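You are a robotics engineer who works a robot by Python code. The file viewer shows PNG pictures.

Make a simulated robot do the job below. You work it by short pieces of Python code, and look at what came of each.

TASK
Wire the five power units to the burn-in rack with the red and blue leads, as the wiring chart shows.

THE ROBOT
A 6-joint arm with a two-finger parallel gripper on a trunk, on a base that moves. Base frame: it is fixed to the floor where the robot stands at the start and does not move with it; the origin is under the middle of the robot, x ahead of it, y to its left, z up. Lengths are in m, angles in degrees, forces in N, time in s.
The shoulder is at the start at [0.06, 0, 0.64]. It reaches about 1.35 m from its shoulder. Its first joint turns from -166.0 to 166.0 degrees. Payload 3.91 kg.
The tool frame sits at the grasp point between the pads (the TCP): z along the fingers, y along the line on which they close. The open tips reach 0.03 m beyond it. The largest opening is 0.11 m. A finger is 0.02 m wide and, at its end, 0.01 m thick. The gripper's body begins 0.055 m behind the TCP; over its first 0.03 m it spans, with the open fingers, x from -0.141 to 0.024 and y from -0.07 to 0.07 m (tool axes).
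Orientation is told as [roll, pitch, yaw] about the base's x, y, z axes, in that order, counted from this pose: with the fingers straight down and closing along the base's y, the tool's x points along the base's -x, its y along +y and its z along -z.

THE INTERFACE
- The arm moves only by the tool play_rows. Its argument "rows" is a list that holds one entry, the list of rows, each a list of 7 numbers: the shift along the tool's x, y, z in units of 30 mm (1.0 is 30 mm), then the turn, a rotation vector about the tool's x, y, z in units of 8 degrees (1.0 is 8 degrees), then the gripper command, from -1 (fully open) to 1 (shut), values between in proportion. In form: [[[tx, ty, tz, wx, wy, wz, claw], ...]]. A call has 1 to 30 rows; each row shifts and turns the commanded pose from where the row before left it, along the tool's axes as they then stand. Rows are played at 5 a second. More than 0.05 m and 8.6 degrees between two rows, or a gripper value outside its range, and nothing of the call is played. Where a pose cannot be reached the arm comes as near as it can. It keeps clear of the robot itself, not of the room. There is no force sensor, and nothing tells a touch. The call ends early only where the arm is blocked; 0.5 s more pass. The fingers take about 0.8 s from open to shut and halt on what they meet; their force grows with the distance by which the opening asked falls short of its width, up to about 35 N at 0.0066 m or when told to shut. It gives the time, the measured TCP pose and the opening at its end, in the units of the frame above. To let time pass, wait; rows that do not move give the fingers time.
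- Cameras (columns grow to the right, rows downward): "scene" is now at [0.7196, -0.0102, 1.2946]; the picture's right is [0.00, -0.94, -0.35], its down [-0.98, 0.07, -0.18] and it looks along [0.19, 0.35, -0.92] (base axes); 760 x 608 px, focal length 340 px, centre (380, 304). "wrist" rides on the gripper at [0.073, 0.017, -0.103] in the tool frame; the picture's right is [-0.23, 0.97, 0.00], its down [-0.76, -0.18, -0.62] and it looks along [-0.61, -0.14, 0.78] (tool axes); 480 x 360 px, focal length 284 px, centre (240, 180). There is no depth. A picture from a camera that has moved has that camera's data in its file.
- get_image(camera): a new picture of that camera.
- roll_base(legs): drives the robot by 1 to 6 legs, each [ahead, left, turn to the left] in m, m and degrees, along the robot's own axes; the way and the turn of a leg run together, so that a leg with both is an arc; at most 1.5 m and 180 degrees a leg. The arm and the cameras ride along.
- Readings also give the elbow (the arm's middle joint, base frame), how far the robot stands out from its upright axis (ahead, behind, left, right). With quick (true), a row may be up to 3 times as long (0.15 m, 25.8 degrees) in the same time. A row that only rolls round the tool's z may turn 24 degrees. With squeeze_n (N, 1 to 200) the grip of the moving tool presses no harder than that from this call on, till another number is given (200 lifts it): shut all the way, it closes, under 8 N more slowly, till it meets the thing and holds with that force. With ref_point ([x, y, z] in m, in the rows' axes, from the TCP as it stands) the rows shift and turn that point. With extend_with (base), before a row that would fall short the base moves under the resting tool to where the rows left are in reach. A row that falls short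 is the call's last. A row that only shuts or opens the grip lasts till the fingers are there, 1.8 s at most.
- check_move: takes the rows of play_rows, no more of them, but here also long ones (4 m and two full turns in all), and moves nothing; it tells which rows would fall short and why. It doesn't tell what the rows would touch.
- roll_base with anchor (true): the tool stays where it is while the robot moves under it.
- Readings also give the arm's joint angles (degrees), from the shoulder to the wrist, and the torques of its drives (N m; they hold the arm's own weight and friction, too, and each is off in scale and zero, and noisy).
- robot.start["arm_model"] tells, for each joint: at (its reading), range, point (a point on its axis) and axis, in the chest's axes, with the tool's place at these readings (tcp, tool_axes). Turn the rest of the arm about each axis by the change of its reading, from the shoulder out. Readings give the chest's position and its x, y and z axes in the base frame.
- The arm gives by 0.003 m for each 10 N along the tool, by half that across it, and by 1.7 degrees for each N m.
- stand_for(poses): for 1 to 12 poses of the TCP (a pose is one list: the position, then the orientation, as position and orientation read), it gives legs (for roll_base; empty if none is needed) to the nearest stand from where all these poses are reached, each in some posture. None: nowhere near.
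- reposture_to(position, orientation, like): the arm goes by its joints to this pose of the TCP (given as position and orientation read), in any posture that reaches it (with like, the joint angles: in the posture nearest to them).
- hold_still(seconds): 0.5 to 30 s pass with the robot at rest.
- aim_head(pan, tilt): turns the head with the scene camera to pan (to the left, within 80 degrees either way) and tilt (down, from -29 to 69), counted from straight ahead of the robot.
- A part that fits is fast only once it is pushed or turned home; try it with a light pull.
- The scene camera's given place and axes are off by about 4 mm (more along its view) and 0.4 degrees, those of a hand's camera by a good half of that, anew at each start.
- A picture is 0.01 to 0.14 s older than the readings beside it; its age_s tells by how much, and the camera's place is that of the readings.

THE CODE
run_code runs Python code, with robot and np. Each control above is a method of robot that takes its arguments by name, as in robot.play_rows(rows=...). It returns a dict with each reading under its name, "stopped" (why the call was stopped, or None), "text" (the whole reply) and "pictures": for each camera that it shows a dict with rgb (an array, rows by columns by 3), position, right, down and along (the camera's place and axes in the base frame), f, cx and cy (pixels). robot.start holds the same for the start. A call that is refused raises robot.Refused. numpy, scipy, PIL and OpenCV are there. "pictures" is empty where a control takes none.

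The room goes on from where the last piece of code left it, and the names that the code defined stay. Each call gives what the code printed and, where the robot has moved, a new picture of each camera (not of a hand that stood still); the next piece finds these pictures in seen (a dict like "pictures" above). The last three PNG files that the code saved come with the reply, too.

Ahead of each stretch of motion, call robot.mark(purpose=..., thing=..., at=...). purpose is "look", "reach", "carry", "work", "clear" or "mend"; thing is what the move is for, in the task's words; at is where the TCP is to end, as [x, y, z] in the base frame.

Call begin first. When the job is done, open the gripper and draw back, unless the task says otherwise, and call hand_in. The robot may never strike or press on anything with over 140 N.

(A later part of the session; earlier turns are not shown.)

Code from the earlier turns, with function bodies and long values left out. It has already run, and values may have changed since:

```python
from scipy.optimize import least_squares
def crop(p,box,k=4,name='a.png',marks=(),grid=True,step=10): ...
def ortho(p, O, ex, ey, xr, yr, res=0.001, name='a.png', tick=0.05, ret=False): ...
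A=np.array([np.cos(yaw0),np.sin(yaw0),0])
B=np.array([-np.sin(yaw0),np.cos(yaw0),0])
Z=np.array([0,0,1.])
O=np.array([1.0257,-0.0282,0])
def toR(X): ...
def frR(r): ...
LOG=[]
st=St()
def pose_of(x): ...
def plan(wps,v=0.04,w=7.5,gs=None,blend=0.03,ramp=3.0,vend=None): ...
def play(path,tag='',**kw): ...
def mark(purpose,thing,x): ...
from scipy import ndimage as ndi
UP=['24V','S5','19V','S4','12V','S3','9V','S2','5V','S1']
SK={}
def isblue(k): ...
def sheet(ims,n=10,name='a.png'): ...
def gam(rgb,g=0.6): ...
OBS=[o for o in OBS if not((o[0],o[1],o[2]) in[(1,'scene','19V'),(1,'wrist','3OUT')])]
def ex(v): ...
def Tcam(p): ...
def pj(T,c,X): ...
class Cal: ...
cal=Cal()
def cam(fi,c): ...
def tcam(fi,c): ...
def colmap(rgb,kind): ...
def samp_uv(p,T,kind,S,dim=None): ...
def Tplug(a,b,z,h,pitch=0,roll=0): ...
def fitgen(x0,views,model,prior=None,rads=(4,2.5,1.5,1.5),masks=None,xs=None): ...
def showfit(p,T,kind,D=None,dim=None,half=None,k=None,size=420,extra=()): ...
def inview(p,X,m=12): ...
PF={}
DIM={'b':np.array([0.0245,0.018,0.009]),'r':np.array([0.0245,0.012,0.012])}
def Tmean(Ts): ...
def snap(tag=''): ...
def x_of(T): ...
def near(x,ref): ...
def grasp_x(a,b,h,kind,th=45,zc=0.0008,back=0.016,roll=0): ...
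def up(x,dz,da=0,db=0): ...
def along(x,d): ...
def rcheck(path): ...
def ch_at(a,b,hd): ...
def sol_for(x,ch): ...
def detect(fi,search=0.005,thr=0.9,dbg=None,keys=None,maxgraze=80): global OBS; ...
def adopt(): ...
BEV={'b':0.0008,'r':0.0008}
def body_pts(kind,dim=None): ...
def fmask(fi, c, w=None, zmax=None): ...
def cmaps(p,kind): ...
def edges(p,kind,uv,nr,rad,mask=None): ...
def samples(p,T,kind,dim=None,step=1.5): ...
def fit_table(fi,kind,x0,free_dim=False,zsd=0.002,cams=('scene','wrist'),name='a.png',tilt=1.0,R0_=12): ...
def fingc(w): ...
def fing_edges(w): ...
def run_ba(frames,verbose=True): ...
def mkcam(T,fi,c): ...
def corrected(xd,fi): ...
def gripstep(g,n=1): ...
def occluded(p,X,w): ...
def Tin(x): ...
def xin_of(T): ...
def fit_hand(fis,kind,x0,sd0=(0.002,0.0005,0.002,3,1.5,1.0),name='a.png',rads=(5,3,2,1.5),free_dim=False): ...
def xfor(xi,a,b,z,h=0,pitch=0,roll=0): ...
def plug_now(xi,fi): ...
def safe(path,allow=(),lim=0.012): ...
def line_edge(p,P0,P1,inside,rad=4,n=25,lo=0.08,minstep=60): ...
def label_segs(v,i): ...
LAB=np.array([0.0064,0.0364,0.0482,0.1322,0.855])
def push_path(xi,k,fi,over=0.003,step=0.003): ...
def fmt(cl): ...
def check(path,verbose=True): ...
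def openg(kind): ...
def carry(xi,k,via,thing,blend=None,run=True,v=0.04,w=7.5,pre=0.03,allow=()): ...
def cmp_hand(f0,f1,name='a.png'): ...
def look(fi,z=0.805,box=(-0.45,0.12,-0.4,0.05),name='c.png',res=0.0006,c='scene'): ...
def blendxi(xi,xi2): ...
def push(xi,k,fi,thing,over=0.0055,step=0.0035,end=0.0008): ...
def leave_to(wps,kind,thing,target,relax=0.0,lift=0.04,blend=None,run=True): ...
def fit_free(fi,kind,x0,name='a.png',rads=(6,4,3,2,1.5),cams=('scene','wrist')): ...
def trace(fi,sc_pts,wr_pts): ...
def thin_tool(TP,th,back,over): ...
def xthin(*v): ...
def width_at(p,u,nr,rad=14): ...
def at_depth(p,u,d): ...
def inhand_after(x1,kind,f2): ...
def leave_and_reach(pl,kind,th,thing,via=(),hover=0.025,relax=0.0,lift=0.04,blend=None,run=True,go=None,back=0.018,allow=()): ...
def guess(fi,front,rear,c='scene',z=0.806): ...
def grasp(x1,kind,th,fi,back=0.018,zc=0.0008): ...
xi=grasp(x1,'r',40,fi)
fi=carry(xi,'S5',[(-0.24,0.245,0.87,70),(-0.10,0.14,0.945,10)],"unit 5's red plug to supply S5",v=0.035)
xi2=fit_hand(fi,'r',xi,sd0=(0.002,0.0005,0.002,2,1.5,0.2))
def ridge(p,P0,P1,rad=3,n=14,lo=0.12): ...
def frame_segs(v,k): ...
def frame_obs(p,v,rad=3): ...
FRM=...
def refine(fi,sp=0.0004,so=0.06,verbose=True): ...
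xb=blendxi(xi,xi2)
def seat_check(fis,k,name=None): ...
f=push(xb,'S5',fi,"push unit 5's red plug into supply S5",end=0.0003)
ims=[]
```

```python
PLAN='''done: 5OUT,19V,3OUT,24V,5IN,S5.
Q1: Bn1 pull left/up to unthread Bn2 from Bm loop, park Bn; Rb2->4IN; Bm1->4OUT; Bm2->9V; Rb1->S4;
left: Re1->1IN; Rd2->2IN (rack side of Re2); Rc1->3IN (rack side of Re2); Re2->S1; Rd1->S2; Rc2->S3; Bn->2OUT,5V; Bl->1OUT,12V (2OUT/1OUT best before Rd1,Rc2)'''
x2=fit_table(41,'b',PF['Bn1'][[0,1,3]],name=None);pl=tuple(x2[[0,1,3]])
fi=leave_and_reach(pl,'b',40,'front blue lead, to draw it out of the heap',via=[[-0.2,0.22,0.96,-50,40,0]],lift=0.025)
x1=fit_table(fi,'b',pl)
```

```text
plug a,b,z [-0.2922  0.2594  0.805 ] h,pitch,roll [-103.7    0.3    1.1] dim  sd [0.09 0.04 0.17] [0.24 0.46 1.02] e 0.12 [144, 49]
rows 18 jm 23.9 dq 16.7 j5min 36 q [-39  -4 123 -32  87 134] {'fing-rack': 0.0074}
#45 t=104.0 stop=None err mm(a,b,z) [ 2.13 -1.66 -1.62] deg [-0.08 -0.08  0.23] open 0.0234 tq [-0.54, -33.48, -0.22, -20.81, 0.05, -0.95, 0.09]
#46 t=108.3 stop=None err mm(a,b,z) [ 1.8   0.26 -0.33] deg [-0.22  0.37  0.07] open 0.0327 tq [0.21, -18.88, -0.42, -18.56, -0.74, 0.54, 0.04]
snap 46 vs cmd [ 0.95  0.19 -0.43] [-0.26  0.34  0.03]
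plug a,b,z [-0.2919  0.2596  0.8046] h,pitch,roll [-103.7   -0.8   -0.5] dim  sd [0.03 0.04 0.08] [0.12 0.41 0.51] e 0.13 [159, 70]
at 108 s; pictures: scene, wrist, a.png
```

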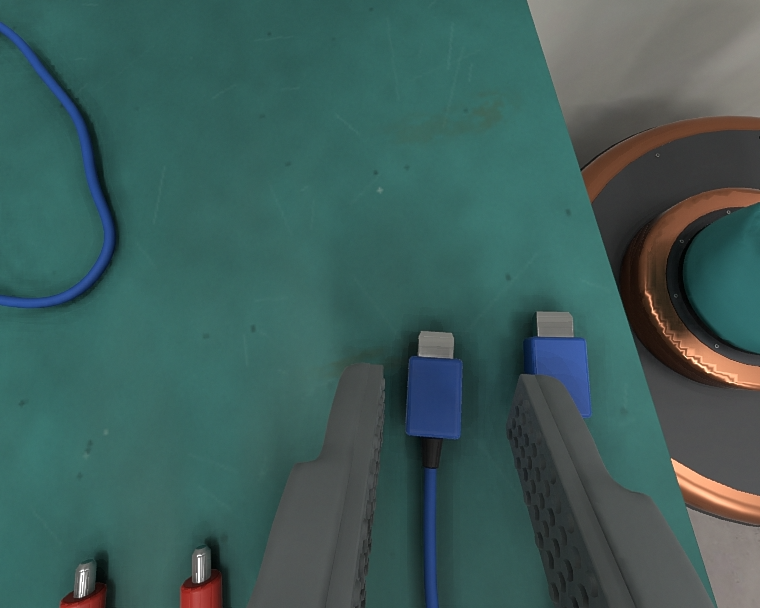

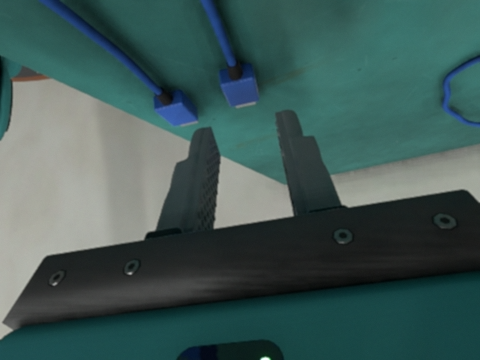

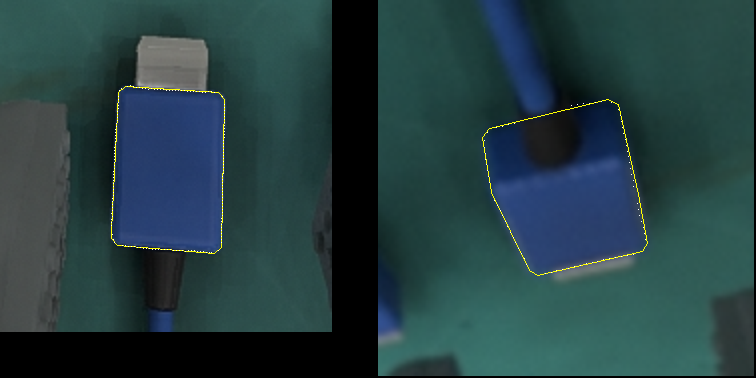

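```python
import inspect
print(st.x, st.g, x1, fi)
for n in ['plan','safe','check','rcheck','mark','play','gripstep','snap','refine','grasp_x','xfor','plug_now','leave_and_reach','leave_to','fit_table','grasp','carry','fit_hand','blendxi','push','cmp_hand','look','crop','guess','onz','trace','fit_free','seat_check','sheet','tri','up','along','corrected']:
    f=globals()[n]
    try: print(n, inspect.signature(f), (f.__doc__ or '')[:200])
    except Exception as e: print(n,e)
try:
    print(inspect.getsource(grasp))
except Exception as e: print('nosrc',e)
from PIL import Image
Image.fromarray(cam(fi,'scene')['rgb']).save('s.png') if isinstance(cam(fi,'scene'),dict) else print(type(cam(fi,'scene')))
```

```text
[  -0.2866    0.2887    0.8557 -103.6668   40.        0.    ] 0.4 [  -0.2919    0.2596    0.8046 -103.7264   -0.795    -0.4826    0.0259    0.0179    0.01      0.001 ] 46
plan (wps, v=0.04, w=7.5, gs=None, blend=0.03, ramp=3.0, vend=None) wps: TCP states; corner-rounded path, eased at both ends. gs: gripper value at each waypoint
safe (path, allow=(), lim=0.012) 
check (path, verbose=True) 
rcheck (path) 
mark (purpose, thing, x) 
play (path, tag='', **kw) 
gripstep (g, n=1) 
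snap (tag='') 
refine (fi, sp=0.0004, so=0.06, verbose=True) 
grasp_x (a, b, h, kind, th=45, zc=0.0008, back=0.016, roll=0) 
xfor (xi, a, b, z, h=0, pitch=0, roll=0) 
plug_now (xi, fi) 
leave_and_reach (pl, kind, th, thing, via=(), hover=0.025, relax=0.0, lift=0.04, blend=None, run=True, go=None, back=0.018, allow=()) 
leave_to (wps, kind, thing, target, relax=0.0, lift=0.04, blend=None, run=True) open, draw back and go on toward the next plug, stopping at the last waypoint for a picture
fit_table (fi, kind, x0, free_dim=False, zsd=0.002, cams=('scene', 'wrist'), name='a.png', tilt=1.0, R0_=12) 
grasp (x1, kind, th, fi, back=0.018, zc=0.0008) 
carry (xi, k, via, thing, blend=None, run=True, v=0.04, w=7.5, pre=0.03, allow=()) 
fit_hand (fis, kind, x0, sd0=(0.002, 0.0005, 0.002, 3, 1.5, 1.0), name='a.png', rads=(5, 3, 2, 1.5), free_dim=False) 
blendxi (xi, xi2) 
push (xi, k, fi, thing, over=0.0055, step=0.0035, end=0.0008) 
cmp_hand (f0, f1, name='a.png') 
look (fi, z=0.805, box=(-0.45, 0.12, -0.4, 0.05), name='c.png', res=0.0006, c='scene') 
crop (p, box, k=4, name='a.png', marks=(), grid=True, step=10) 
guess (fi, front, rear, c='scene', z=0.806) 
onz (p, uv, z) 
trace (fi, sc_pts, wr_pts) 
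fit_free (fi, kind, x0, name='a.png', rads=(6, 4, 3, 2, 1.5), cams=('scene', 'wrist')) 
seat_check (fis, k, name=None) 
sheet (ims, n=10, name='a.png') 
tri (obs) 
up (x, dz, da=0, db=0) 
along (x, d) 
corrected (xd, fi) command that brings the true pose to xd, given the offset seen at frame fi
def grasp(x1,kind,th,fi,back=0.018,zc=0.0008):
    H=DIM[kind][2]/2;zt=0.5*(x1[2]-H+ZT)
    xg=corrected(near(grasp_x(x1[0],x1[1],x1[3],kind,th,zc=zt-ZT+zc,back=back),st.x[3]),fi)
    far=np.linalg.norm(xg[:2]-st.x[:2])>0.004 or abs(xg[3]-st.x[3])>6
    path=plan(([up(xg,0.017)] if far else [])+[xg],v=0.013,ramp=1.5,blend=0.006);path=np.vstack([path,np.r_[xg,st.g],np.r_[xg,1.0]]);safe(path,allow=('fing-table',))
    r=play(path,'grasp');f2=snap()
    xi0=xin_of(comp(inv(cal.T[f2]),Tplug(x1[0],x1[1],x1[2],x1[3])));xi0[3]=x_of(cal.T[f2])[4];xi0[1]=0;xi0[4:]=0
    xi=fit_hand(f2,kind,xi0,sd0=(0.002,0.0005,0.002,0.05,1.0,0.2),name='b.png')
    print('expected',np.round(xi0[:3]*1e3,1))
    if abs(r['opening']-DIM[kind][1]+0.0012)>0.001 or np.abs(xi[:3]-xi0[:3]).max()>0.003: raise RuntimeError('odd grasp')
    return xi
at 108 s; pictures: s.png
```

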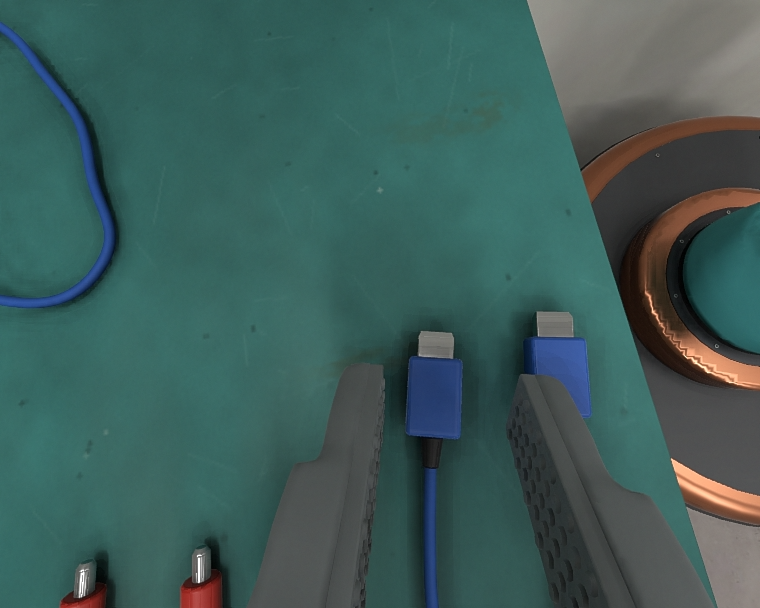

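```python
for i,l in enumerate(LOG):
    try: print(i, l.get('tag'), np.round(x_of(cal.T[i]),3))
    except Exception as e: print(i,type(l),e)
print({k:np.round(v[[0,1,3]],3) for k,v in PF.items()})
```

```text
0 start [ -0.406   0.129   1.245 -18.835   0.01   -0.067]
1 look [-0.261  0.384  1.12  -0.328 44.909 -0.209]
2 look2 [-0.261  0.384  1.12  -0.33  44.908 -0.209]
3 rolled [-0.091  0.286  1.122  0.021 45.01  -0.215]
4 pre [ -0.179   0.084   0.856 148.218  36.471   0.278]
5 grasp [ -0.181   0.085   0.83  148.643  35.787  -0.159]
6 standoff [-0.061  0.061  0.855  0.033 36.063 -0.03 ]
7 mouth [-0.038  0.058  0.854  0.006 36.041 -0.048]
8 push [-0.027  0.06   0.855 -0.459 35.247  0.13 ]
9 pull [-0.027  0.06   0.855 -0.591 35.845  0.016]
10 <class 'dict'> 10
11 pre [-0.091  0.141  0.854 88.866 40.279  0.069]
12 grasp [-0.091  0.142  0.831 88.298 39.799  0.081]
13 mouth [-0.044  0.36   0.855 -0.345 39.697  0.029]
14 push [-0.03   0.361  0.855 -1.478 39.689 -0.071]
15 <class 'dict'> 15
16 pre [-0.208  0.191  0.855 46.722 40.057  0.014]
17 grasp [-0.209  0.192  0.83  47.284 39.949  0.163]
18 mouth [-0.045  0.119  0.854  0.014 39.837  0.011]
19 push [-0.029  0.12   0.854  0.037 39.163 -0.019]
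20 <class 'dict'> 20
21 pre [-0.152  0.165  0.856 36.09  39.95   0.144]
22 grasp [-0.15   0.166  0.829 32.841 39.839  0.026]
23 mouth [ 0.033  0.057  0.954 -0.301 39.715 -0.202]
24 push [ 0.045  0.058  0.954 -0.571 40.203  0.15 ]
25 ease [ 0.045  0.058  0.954 -0.505 40.125  0.137]
26 press [ 0.046  0.058  0.954 -0.459 39.263  0.23 ]
27 <class 'dict'> 27
28 way [-0.198  0.158  0.951 51.963 40.081  0.019]
29 look [-0.308  0.089  0.971 15.036 40.194 -0.104]
30 pre [ -0.116   0.129   0.866 130.859 -15.267 -27.972]
31 grasp [ -0.105   0.138   0.839 131.648 -15.051 -28.253]
32 unhook [ -0.138   0.242   0.856  85.143   4.433 -36.907]
33 setdown [ -0.17    0.238   0.839  99.685   5.689 -39.729]
34 way [ -0.134   0.234   0.885 116.077  10.056  -4.883]
35 pre [ -0.129   0.236   0.851 115.357  33.096   0.125]
36 grasp [ -0.118   0.213   0.831 115.344  33.223   0.049]
37 mouth [ 0.034  0.207  0.955  0.149 33.263  0.162]
38 push [ 0.048  0.208  0.955 -0.415 32.875 -0.067]
39 press [ 0.048  0.208  0.956 -0.46  32.323 -0.139]
40 <class 'dict'> 40
41 pre [-0.233  0.214  0.855 76.478 40.105  0.182]
42 grasp [-0.255  0.224  0.83  76.277 39.982  0.194]
43 mouth [ 0.032  0.121  0.955  1.415 39.796 -0.072]
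44 push [ 0.046  0.122  0.954  0.435 39.085  0.029]
45 <class 'dict'> 45
46 pre [  -0.286    0.289    0.855 -103.634   40.329   -0.266]
{'Bv1': array([ -0.204,   0.098, 148.263]), 'Bv2': array([ -0.224,   0.059, 144.26 ]), 'Bh1': array([-0.09 ,  0.173, 88.698]), 'Bh2': array([-0.13 ,  0.171, 91.188]), 'Bm1': array([-0.055,  0.441, 14.335]), 'Bm2': array([-0.066,  0.48 , 16.163]), 'Bn1': array([  -0.292,    0.261, -103.67 ]), 'Bn2': array([  -0.333,    0.261, -101.422]), 'Bl1': array([  -0.215,    0.612, -103.636]), 'Bl2': array([  -0.254,    0.62 , -106.782]), 'Ra1': array([-0.189,  0.213, 47.089]), 'Ra2': array([-0.218,  0.241, 47.018]), 'Rb1': array([ -0.163,   0.316, -95.917]), 'Rb2': array([ -0.203,   0.317, -93.129]), 'Re1': array([ -0.074,   0.565, -79.983]), 'Re2': array([ -0.112,   0.557, -76.659]), 'Rc1': array([ -0.302,   0.753, 184.804]), 'Rc2': array([ -0.304,   0.713, 188.073]), 'Rd1': array([ -0.276,   0.855, 152.597]), 'Rd2': array([ -0.27 ,   0.812, 146.687])}
at 108 s; pictures: none, as the robot has not moved
```

```python
im=look(2,box=(-0.95,-0.2,-0.40,0.08),res=0.0006,name='c.png')
Image.fromarray(cam(1,'scene')['rgb']).resize((1520,1216),Image.LANCZOS).save('a.png')
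Image.fromarray(cam(46,'wrist')['rgb']).resize((960,720),Image.LANCZOS).save('b.png')
```

```text
at 108 s; pictures: c.png, a.png, b.png
```

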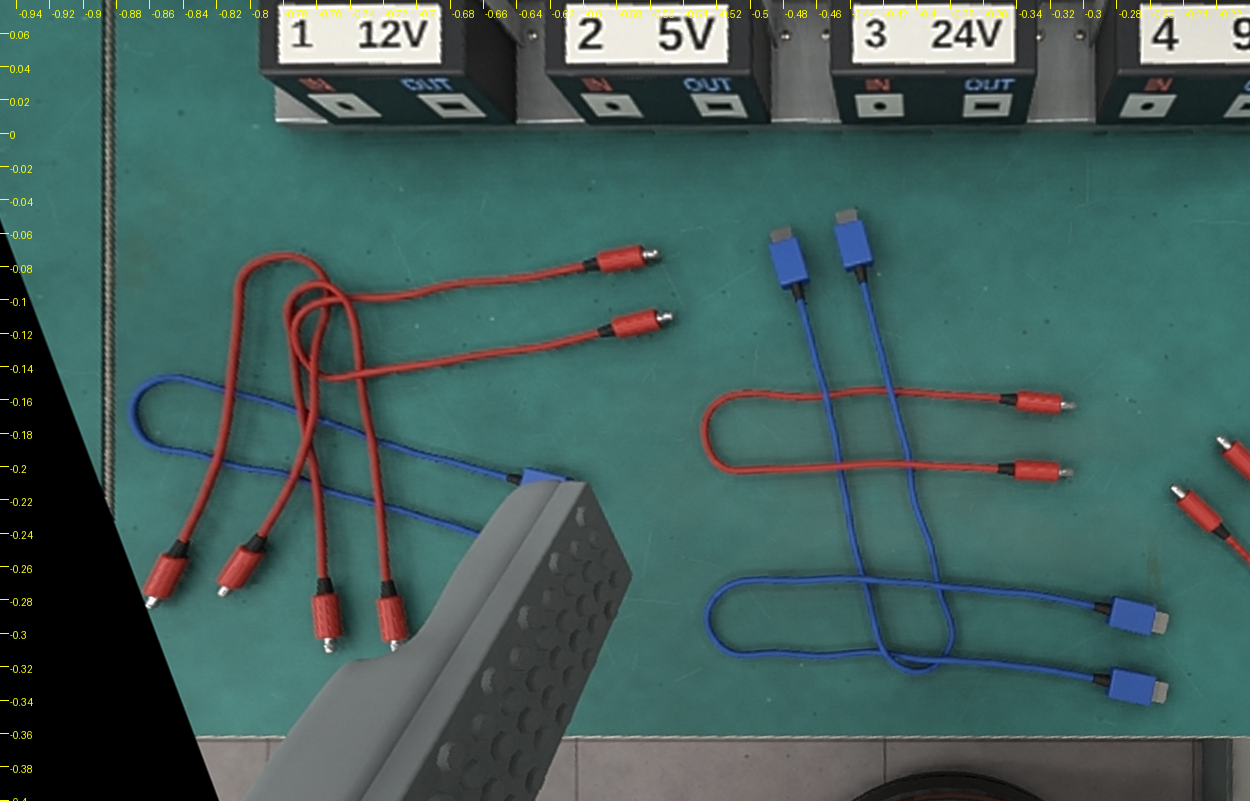

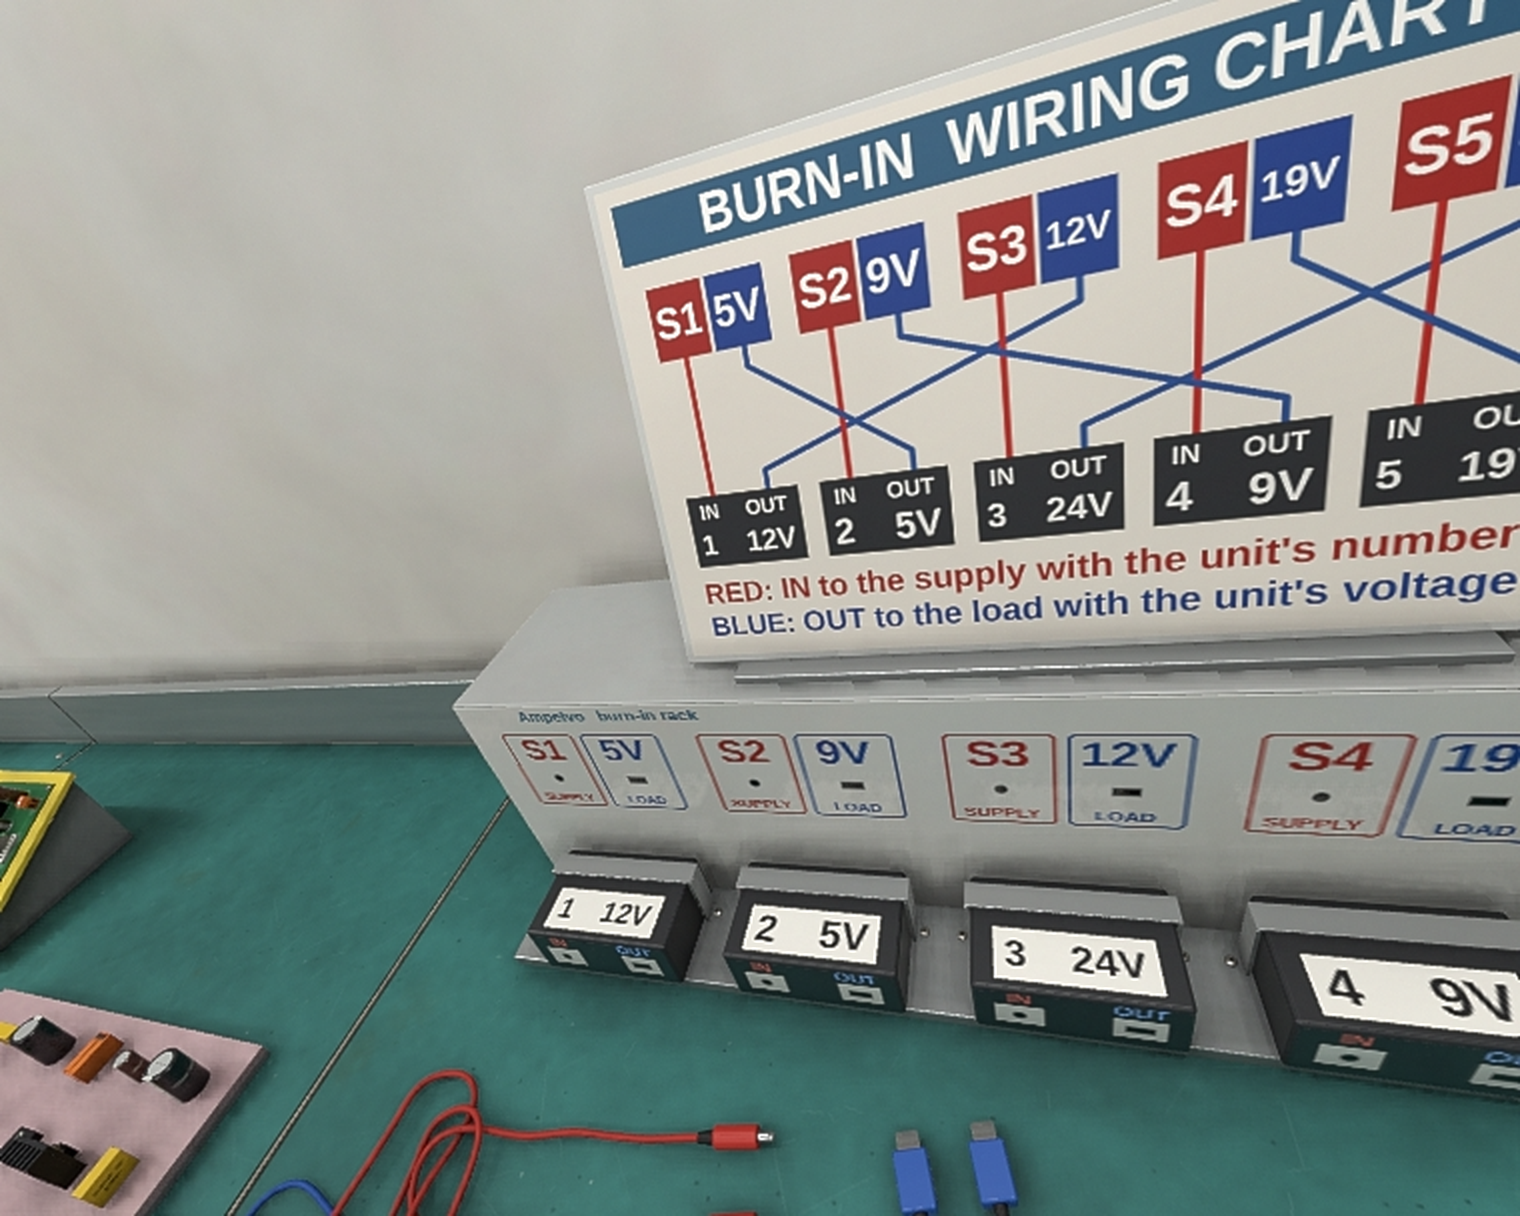

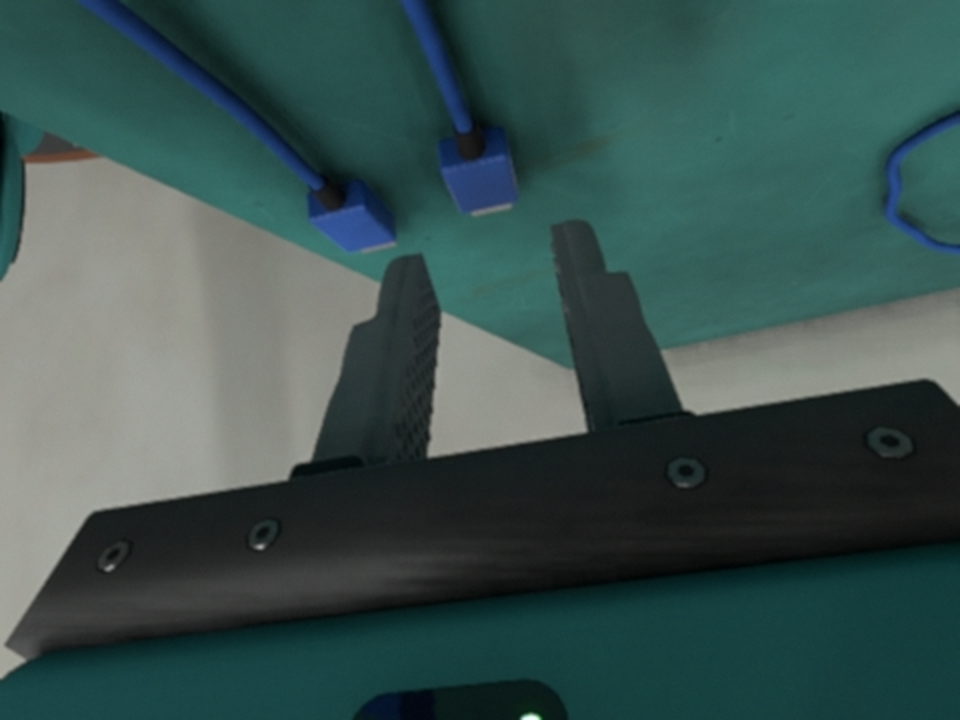

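```python
xi=grasp(x1,'b',40,fi)
print(np.round(xi,4))
W=[xfor(xi,-0.290,0.265,0.87,-102),xfor(xi,-0.285,0.45,1.03,-90),xfor(xi,-0.28,0.70,1.09,-80),xfor(xi,-0.28,0.86,1.10,-75)]
path=plan(W,blend=[0.03,0.12,0.1],v=0.035)
check(path);rcheck(path)
```

```text
rows 6 jm 22.2 dq 1.0 j5min 84 q [-39  -3 125 -32  84 135] {'fing-table': 0.0002}
#47 t=110.0 stop=None err mm(a,b,z) [ 0.75 -0.06 -0.1 ] deg [-0.06  0.29  0.23] open 0.0169 tq [0.34, -19.69, -0.43, -18.01, -0.72, 0.66, 0.05]
snap 47 vs cmd [ 0.6  -0.13  0.23] [-0.14  0.27  0.14]
in hand mm [-6.77  0.01 38.68] tilt,yaw,roll [39.9  0.1  0. ] sd [0.04 0.04 0.05] [0.05 0.16 0.19] e 0.18 [110, 49] 
expected [-6.1  0.  38.7]
[-0.0068  0.      0.0387 39.8856  0.0684  0.0242]
rows 24 jm -13.9 dq 5.6 j5min 85 q [-81  32  46 -34 129 122] {'fing-table': 0.0058}
would fall short: row 16, 17, 18, 19, 20, 21, 22 (row 16: joint 5 at its end (1 is at the shoulder); short by 0.035 m and 1.0 degrees; no clear posture reaches the last pose from here; it does with the base -0.212 m ahead and 0.212 to the left; it does with the tool turned by [13.0, -1.0, 7.0] degrees about the base axes; with extend_with the robot looks for a place from which the rows are in reac
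at 110 s; pictures: scene, wrist, b.png
```

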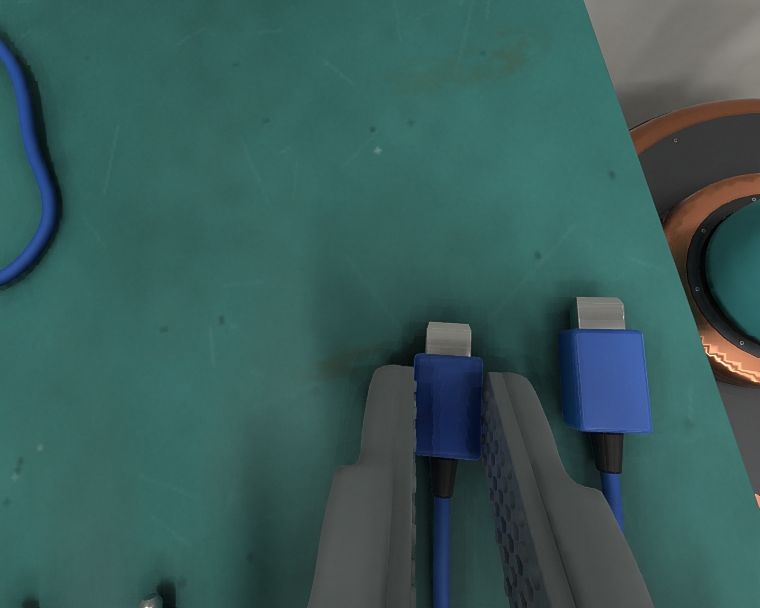

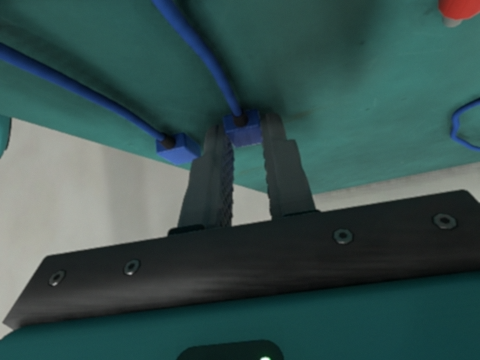

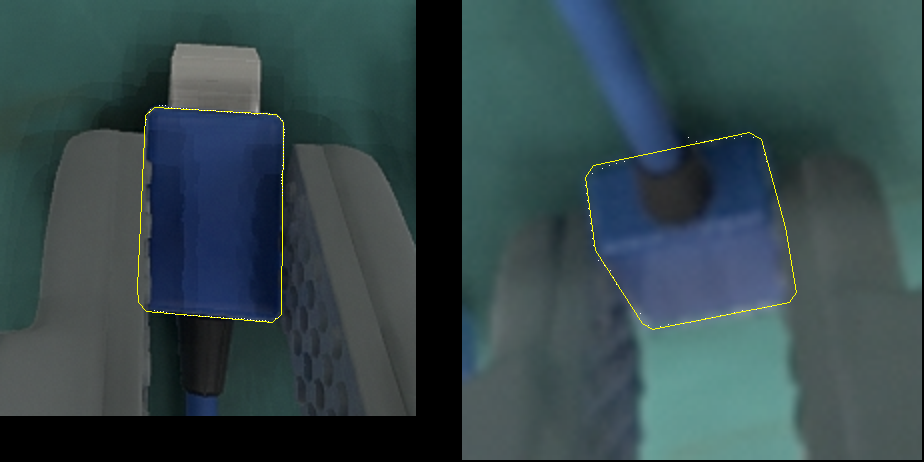

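```python
for hE in(-55,-45,-35,-20):
    W=[xfor(xi,-0.290,0.265,0.87,-102),xfor(xi,-0.285,0.45,1.03,-75),xfor(xi,-0.28,0.70,1.08,-50 if hE<-30 else -40),xfor(xi,-0.27,0.875,1.10,hE)]
    path=plan(W,blend=[0.03,0.12,0.1],v=0.035)
    check(path);print(hE,'j5max',np.abs(st.Q[:,4]).max())
    T=pose_of(W[-1]);c=mkcam(T,47,'scene')
    print([np.round(pj(c['T'],'scene',frR(np.array(k)))) for k in [(-.32,.40,.805),(-.31,.5,.805),(-.12,.75,.805)]])
    rcheck(path)
```

```text
rows 24 jm -1.6 dq 6.1 j5min 85 q [-83  28  52 -38 117 107] {'fing-table': 0.006}
-55 j5max 116.61463068233768
[array([683.,  81.]), array([631., 136.]), array([380., 203.])]
would fall short: row 23 (row 23: joint 5 at its end (1 is at the shoulder); short by 0.007 m and 1.0 degrees; no clear posture reaches the last pose from here; it does with the base 0.071 m ahead and 0.071 to the left; it does with the tool turned by [13.0, 4.0, 7.0] degrees about the base axes; with extend_with the robot looks for a place from which the rows are in reach)
rows 24 jm 5.6 dq 5.1 j5min 85 q [-84  25  57 -39 109 101] {'fing-table': 0.0059}
-45 j5max 109.40689737695068
[array([739., 125.]), array([674., 173.]), array([407., 199.])]
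every row is in reach
rows 24 jm 12.7 dq 4.2 j5min 85 q [-85  21  62 -40 102  94] {'fing-table': 0.0059}
-35 j5max 102.30718627451068
[array([790., 179.]), array([712., 217.]), array([435., 200.])]
every row is in reach
rows 24 jm 14.6 dq 3.4 j5min 85 q [-85  17  69 -40  91  84] {'fing-table': 0.0058}
-20 j5max 100.41147388435884
[array([851., 280.]), array([756., 298.]), array([477., 210.])]
every row is in reach
at 110 s; pictures: scene, wrist
```

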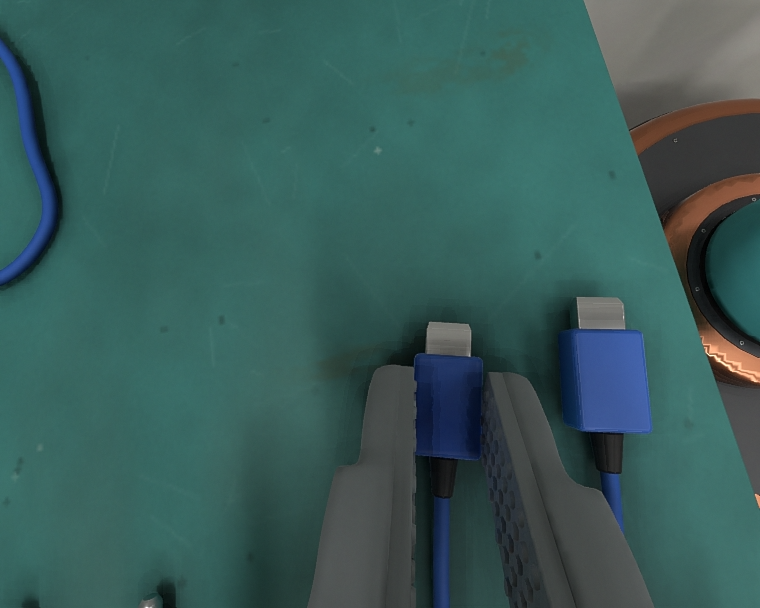

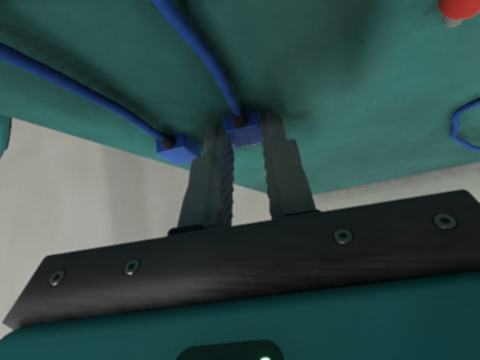

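```python
W=[xfor(xi,-0.290,0.265,0.87,-102),xfor(xi,-0.285,0.45,1.03,-77),xfor(xi,-0.28,0.68,1.085,-58),xfor(xi,-0.27,0.85,1.10,-49)]
path=plan(W,blend=[0.03,0.12,0.1],v=0.033,ramp=4)
safe(path,allow=('fing-table',));rcheck(path)
mark('work','blue lead: draw it out of the other blue lead',W[-1])
play(path,'draw');fi=snap()
im=look(fi,box=(-0.95,-0.25,-0.42,0.06),res=0.0006,name='c.png')
```

```text
rows 26 jm 4.4 dq 4.1 j5min 85 q [-83  23  59 -39 111 104] {'fing-table': 0.0041}
every row is in reach
#48 t=116.4 stop=None err mm(a,b,z) [ 1.35 -0.37 -0.74] deg [ 0.16  0.1  -0.07] open 0.0169 tq [-0.11, -48.31, -0.42, -19.56, -0.93, 0.12, 0.13]
snap 48 vs cmd [ 0.91 -1.24 -0.57] [ 0.11  0.08 -0.05]
at 117 s; pictures: scene, wrist, c.png
```

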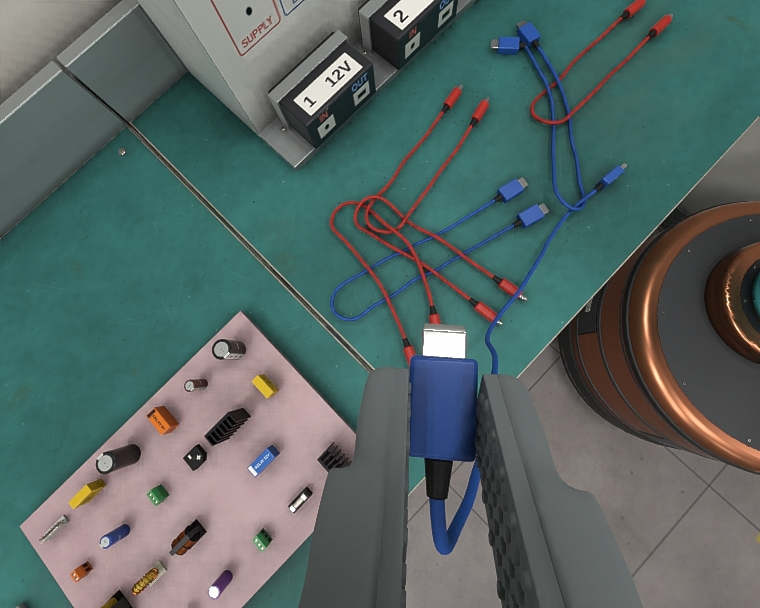

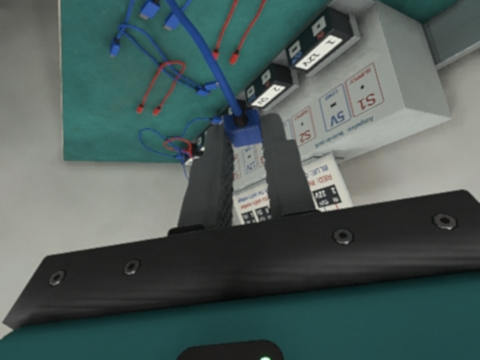

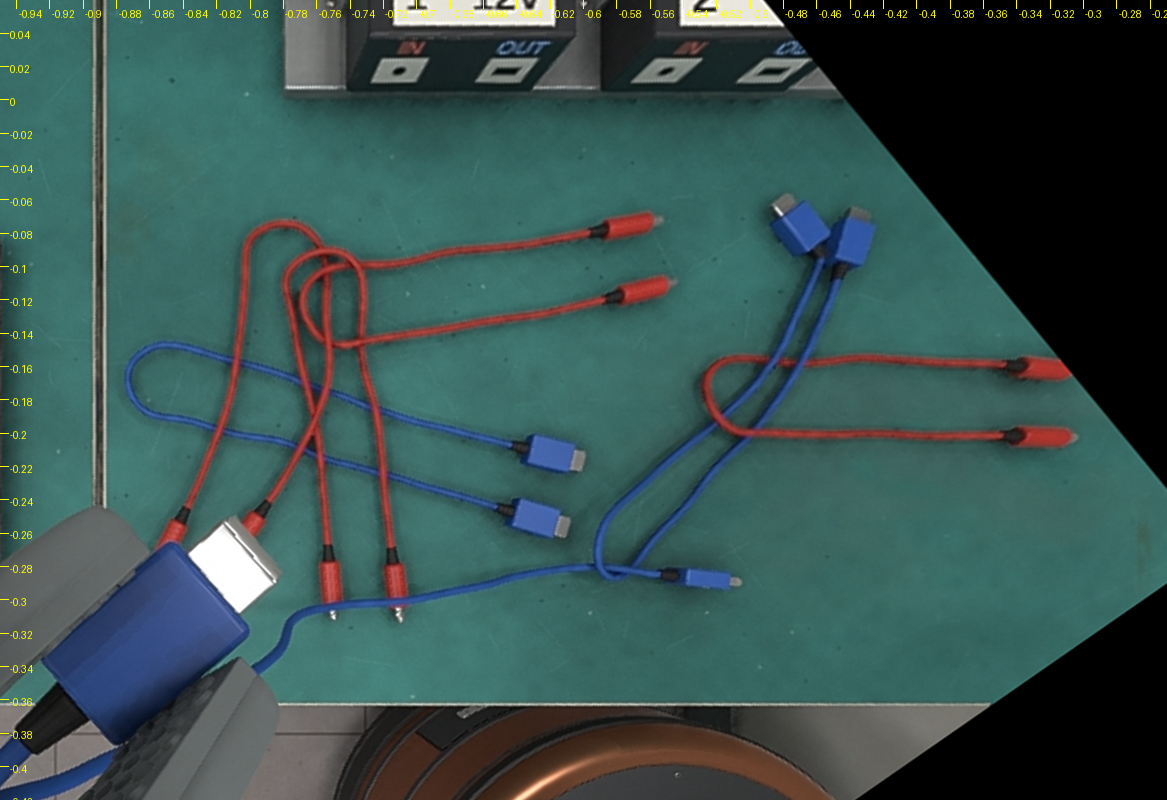

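```python
p=cam(fi,'scene');q=cam(fi,'wrist')
a_=crop(gam(p['rgb'],0.8),(535,150,640,250),9,None,step=10)
b_=crop(gam(q['rgb'],0.7),(90,0,200,100),9,None,step=10)
sheet([np.array(a_),np.array(b_)],2,'a.png')
crop(gam(p['rgb'],0.8),(480,0,690,150),6,'b.png',step=10)
```

```text
at 117 s; pictures: a.png, b.png
```

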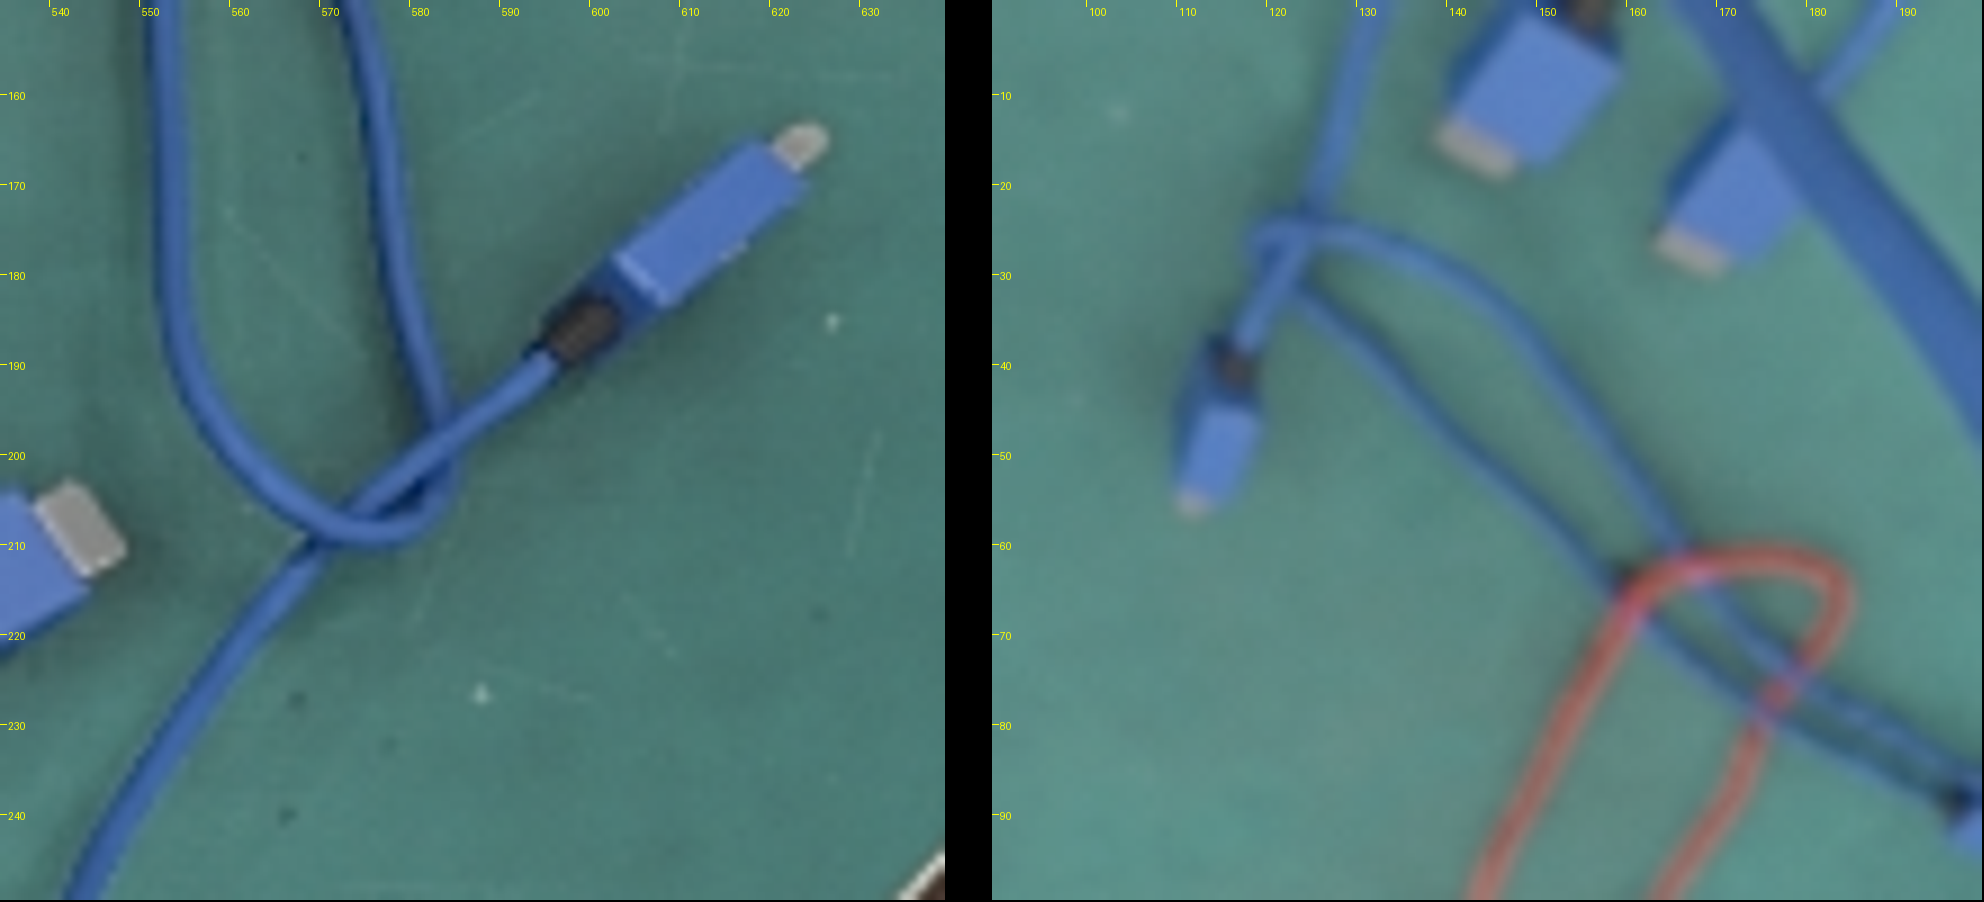

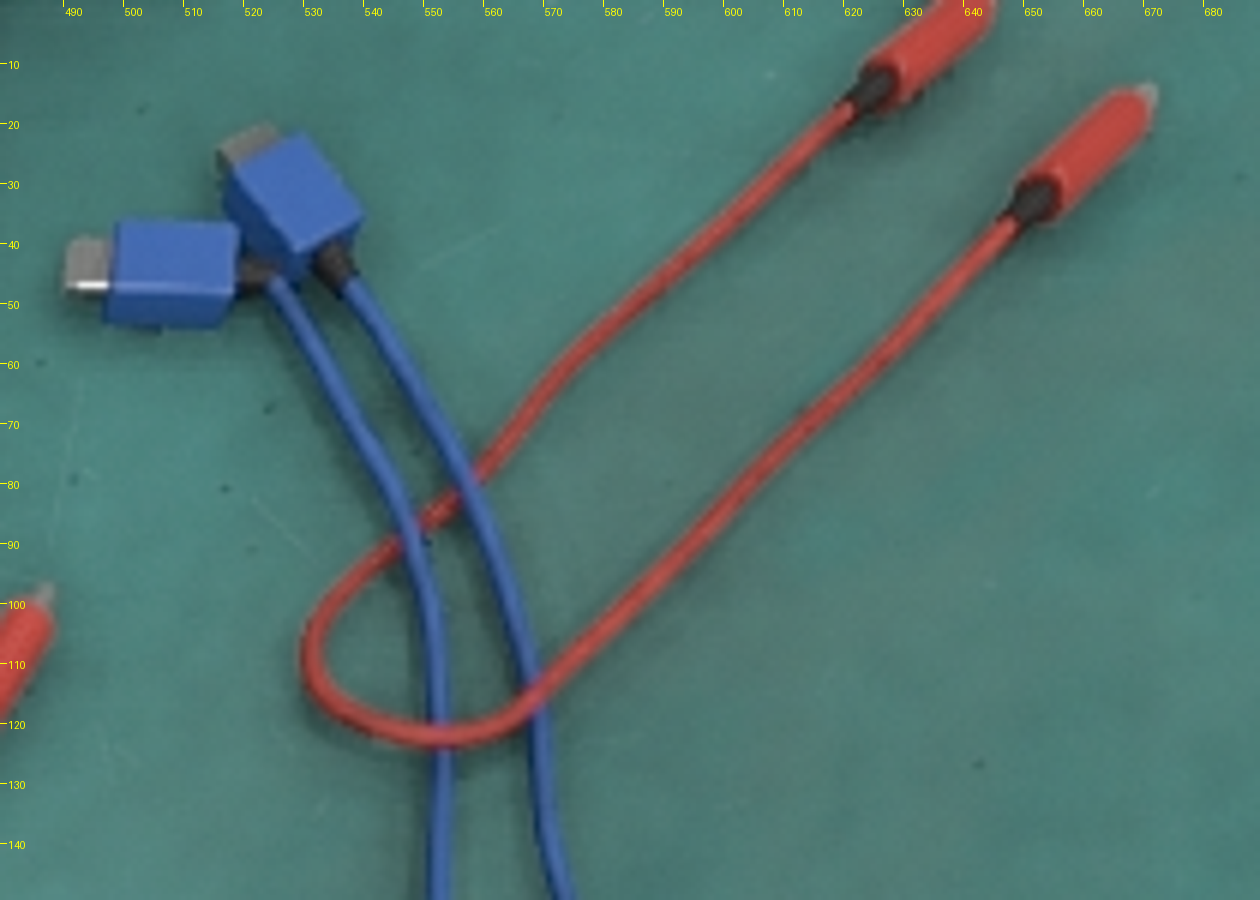

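```python
im=look(48,box=(-0.83,-0.69,-0.25,-0.05),res=0.00018,name=None)
im2=look(2,box=(-0.83,-0.69,-0.25,-0.05),res=0.00018,name=None)
sheet([gam(np.array(im),0.8),gam(np.array(im2),0.8)],2,'a.png')
crop(gam(cam(48,'scene')['rgb'],0.75),(325,180,445,300),10,'b.png',step=10)
```

```text
at 117 s; pictures: a.png, b.png
```

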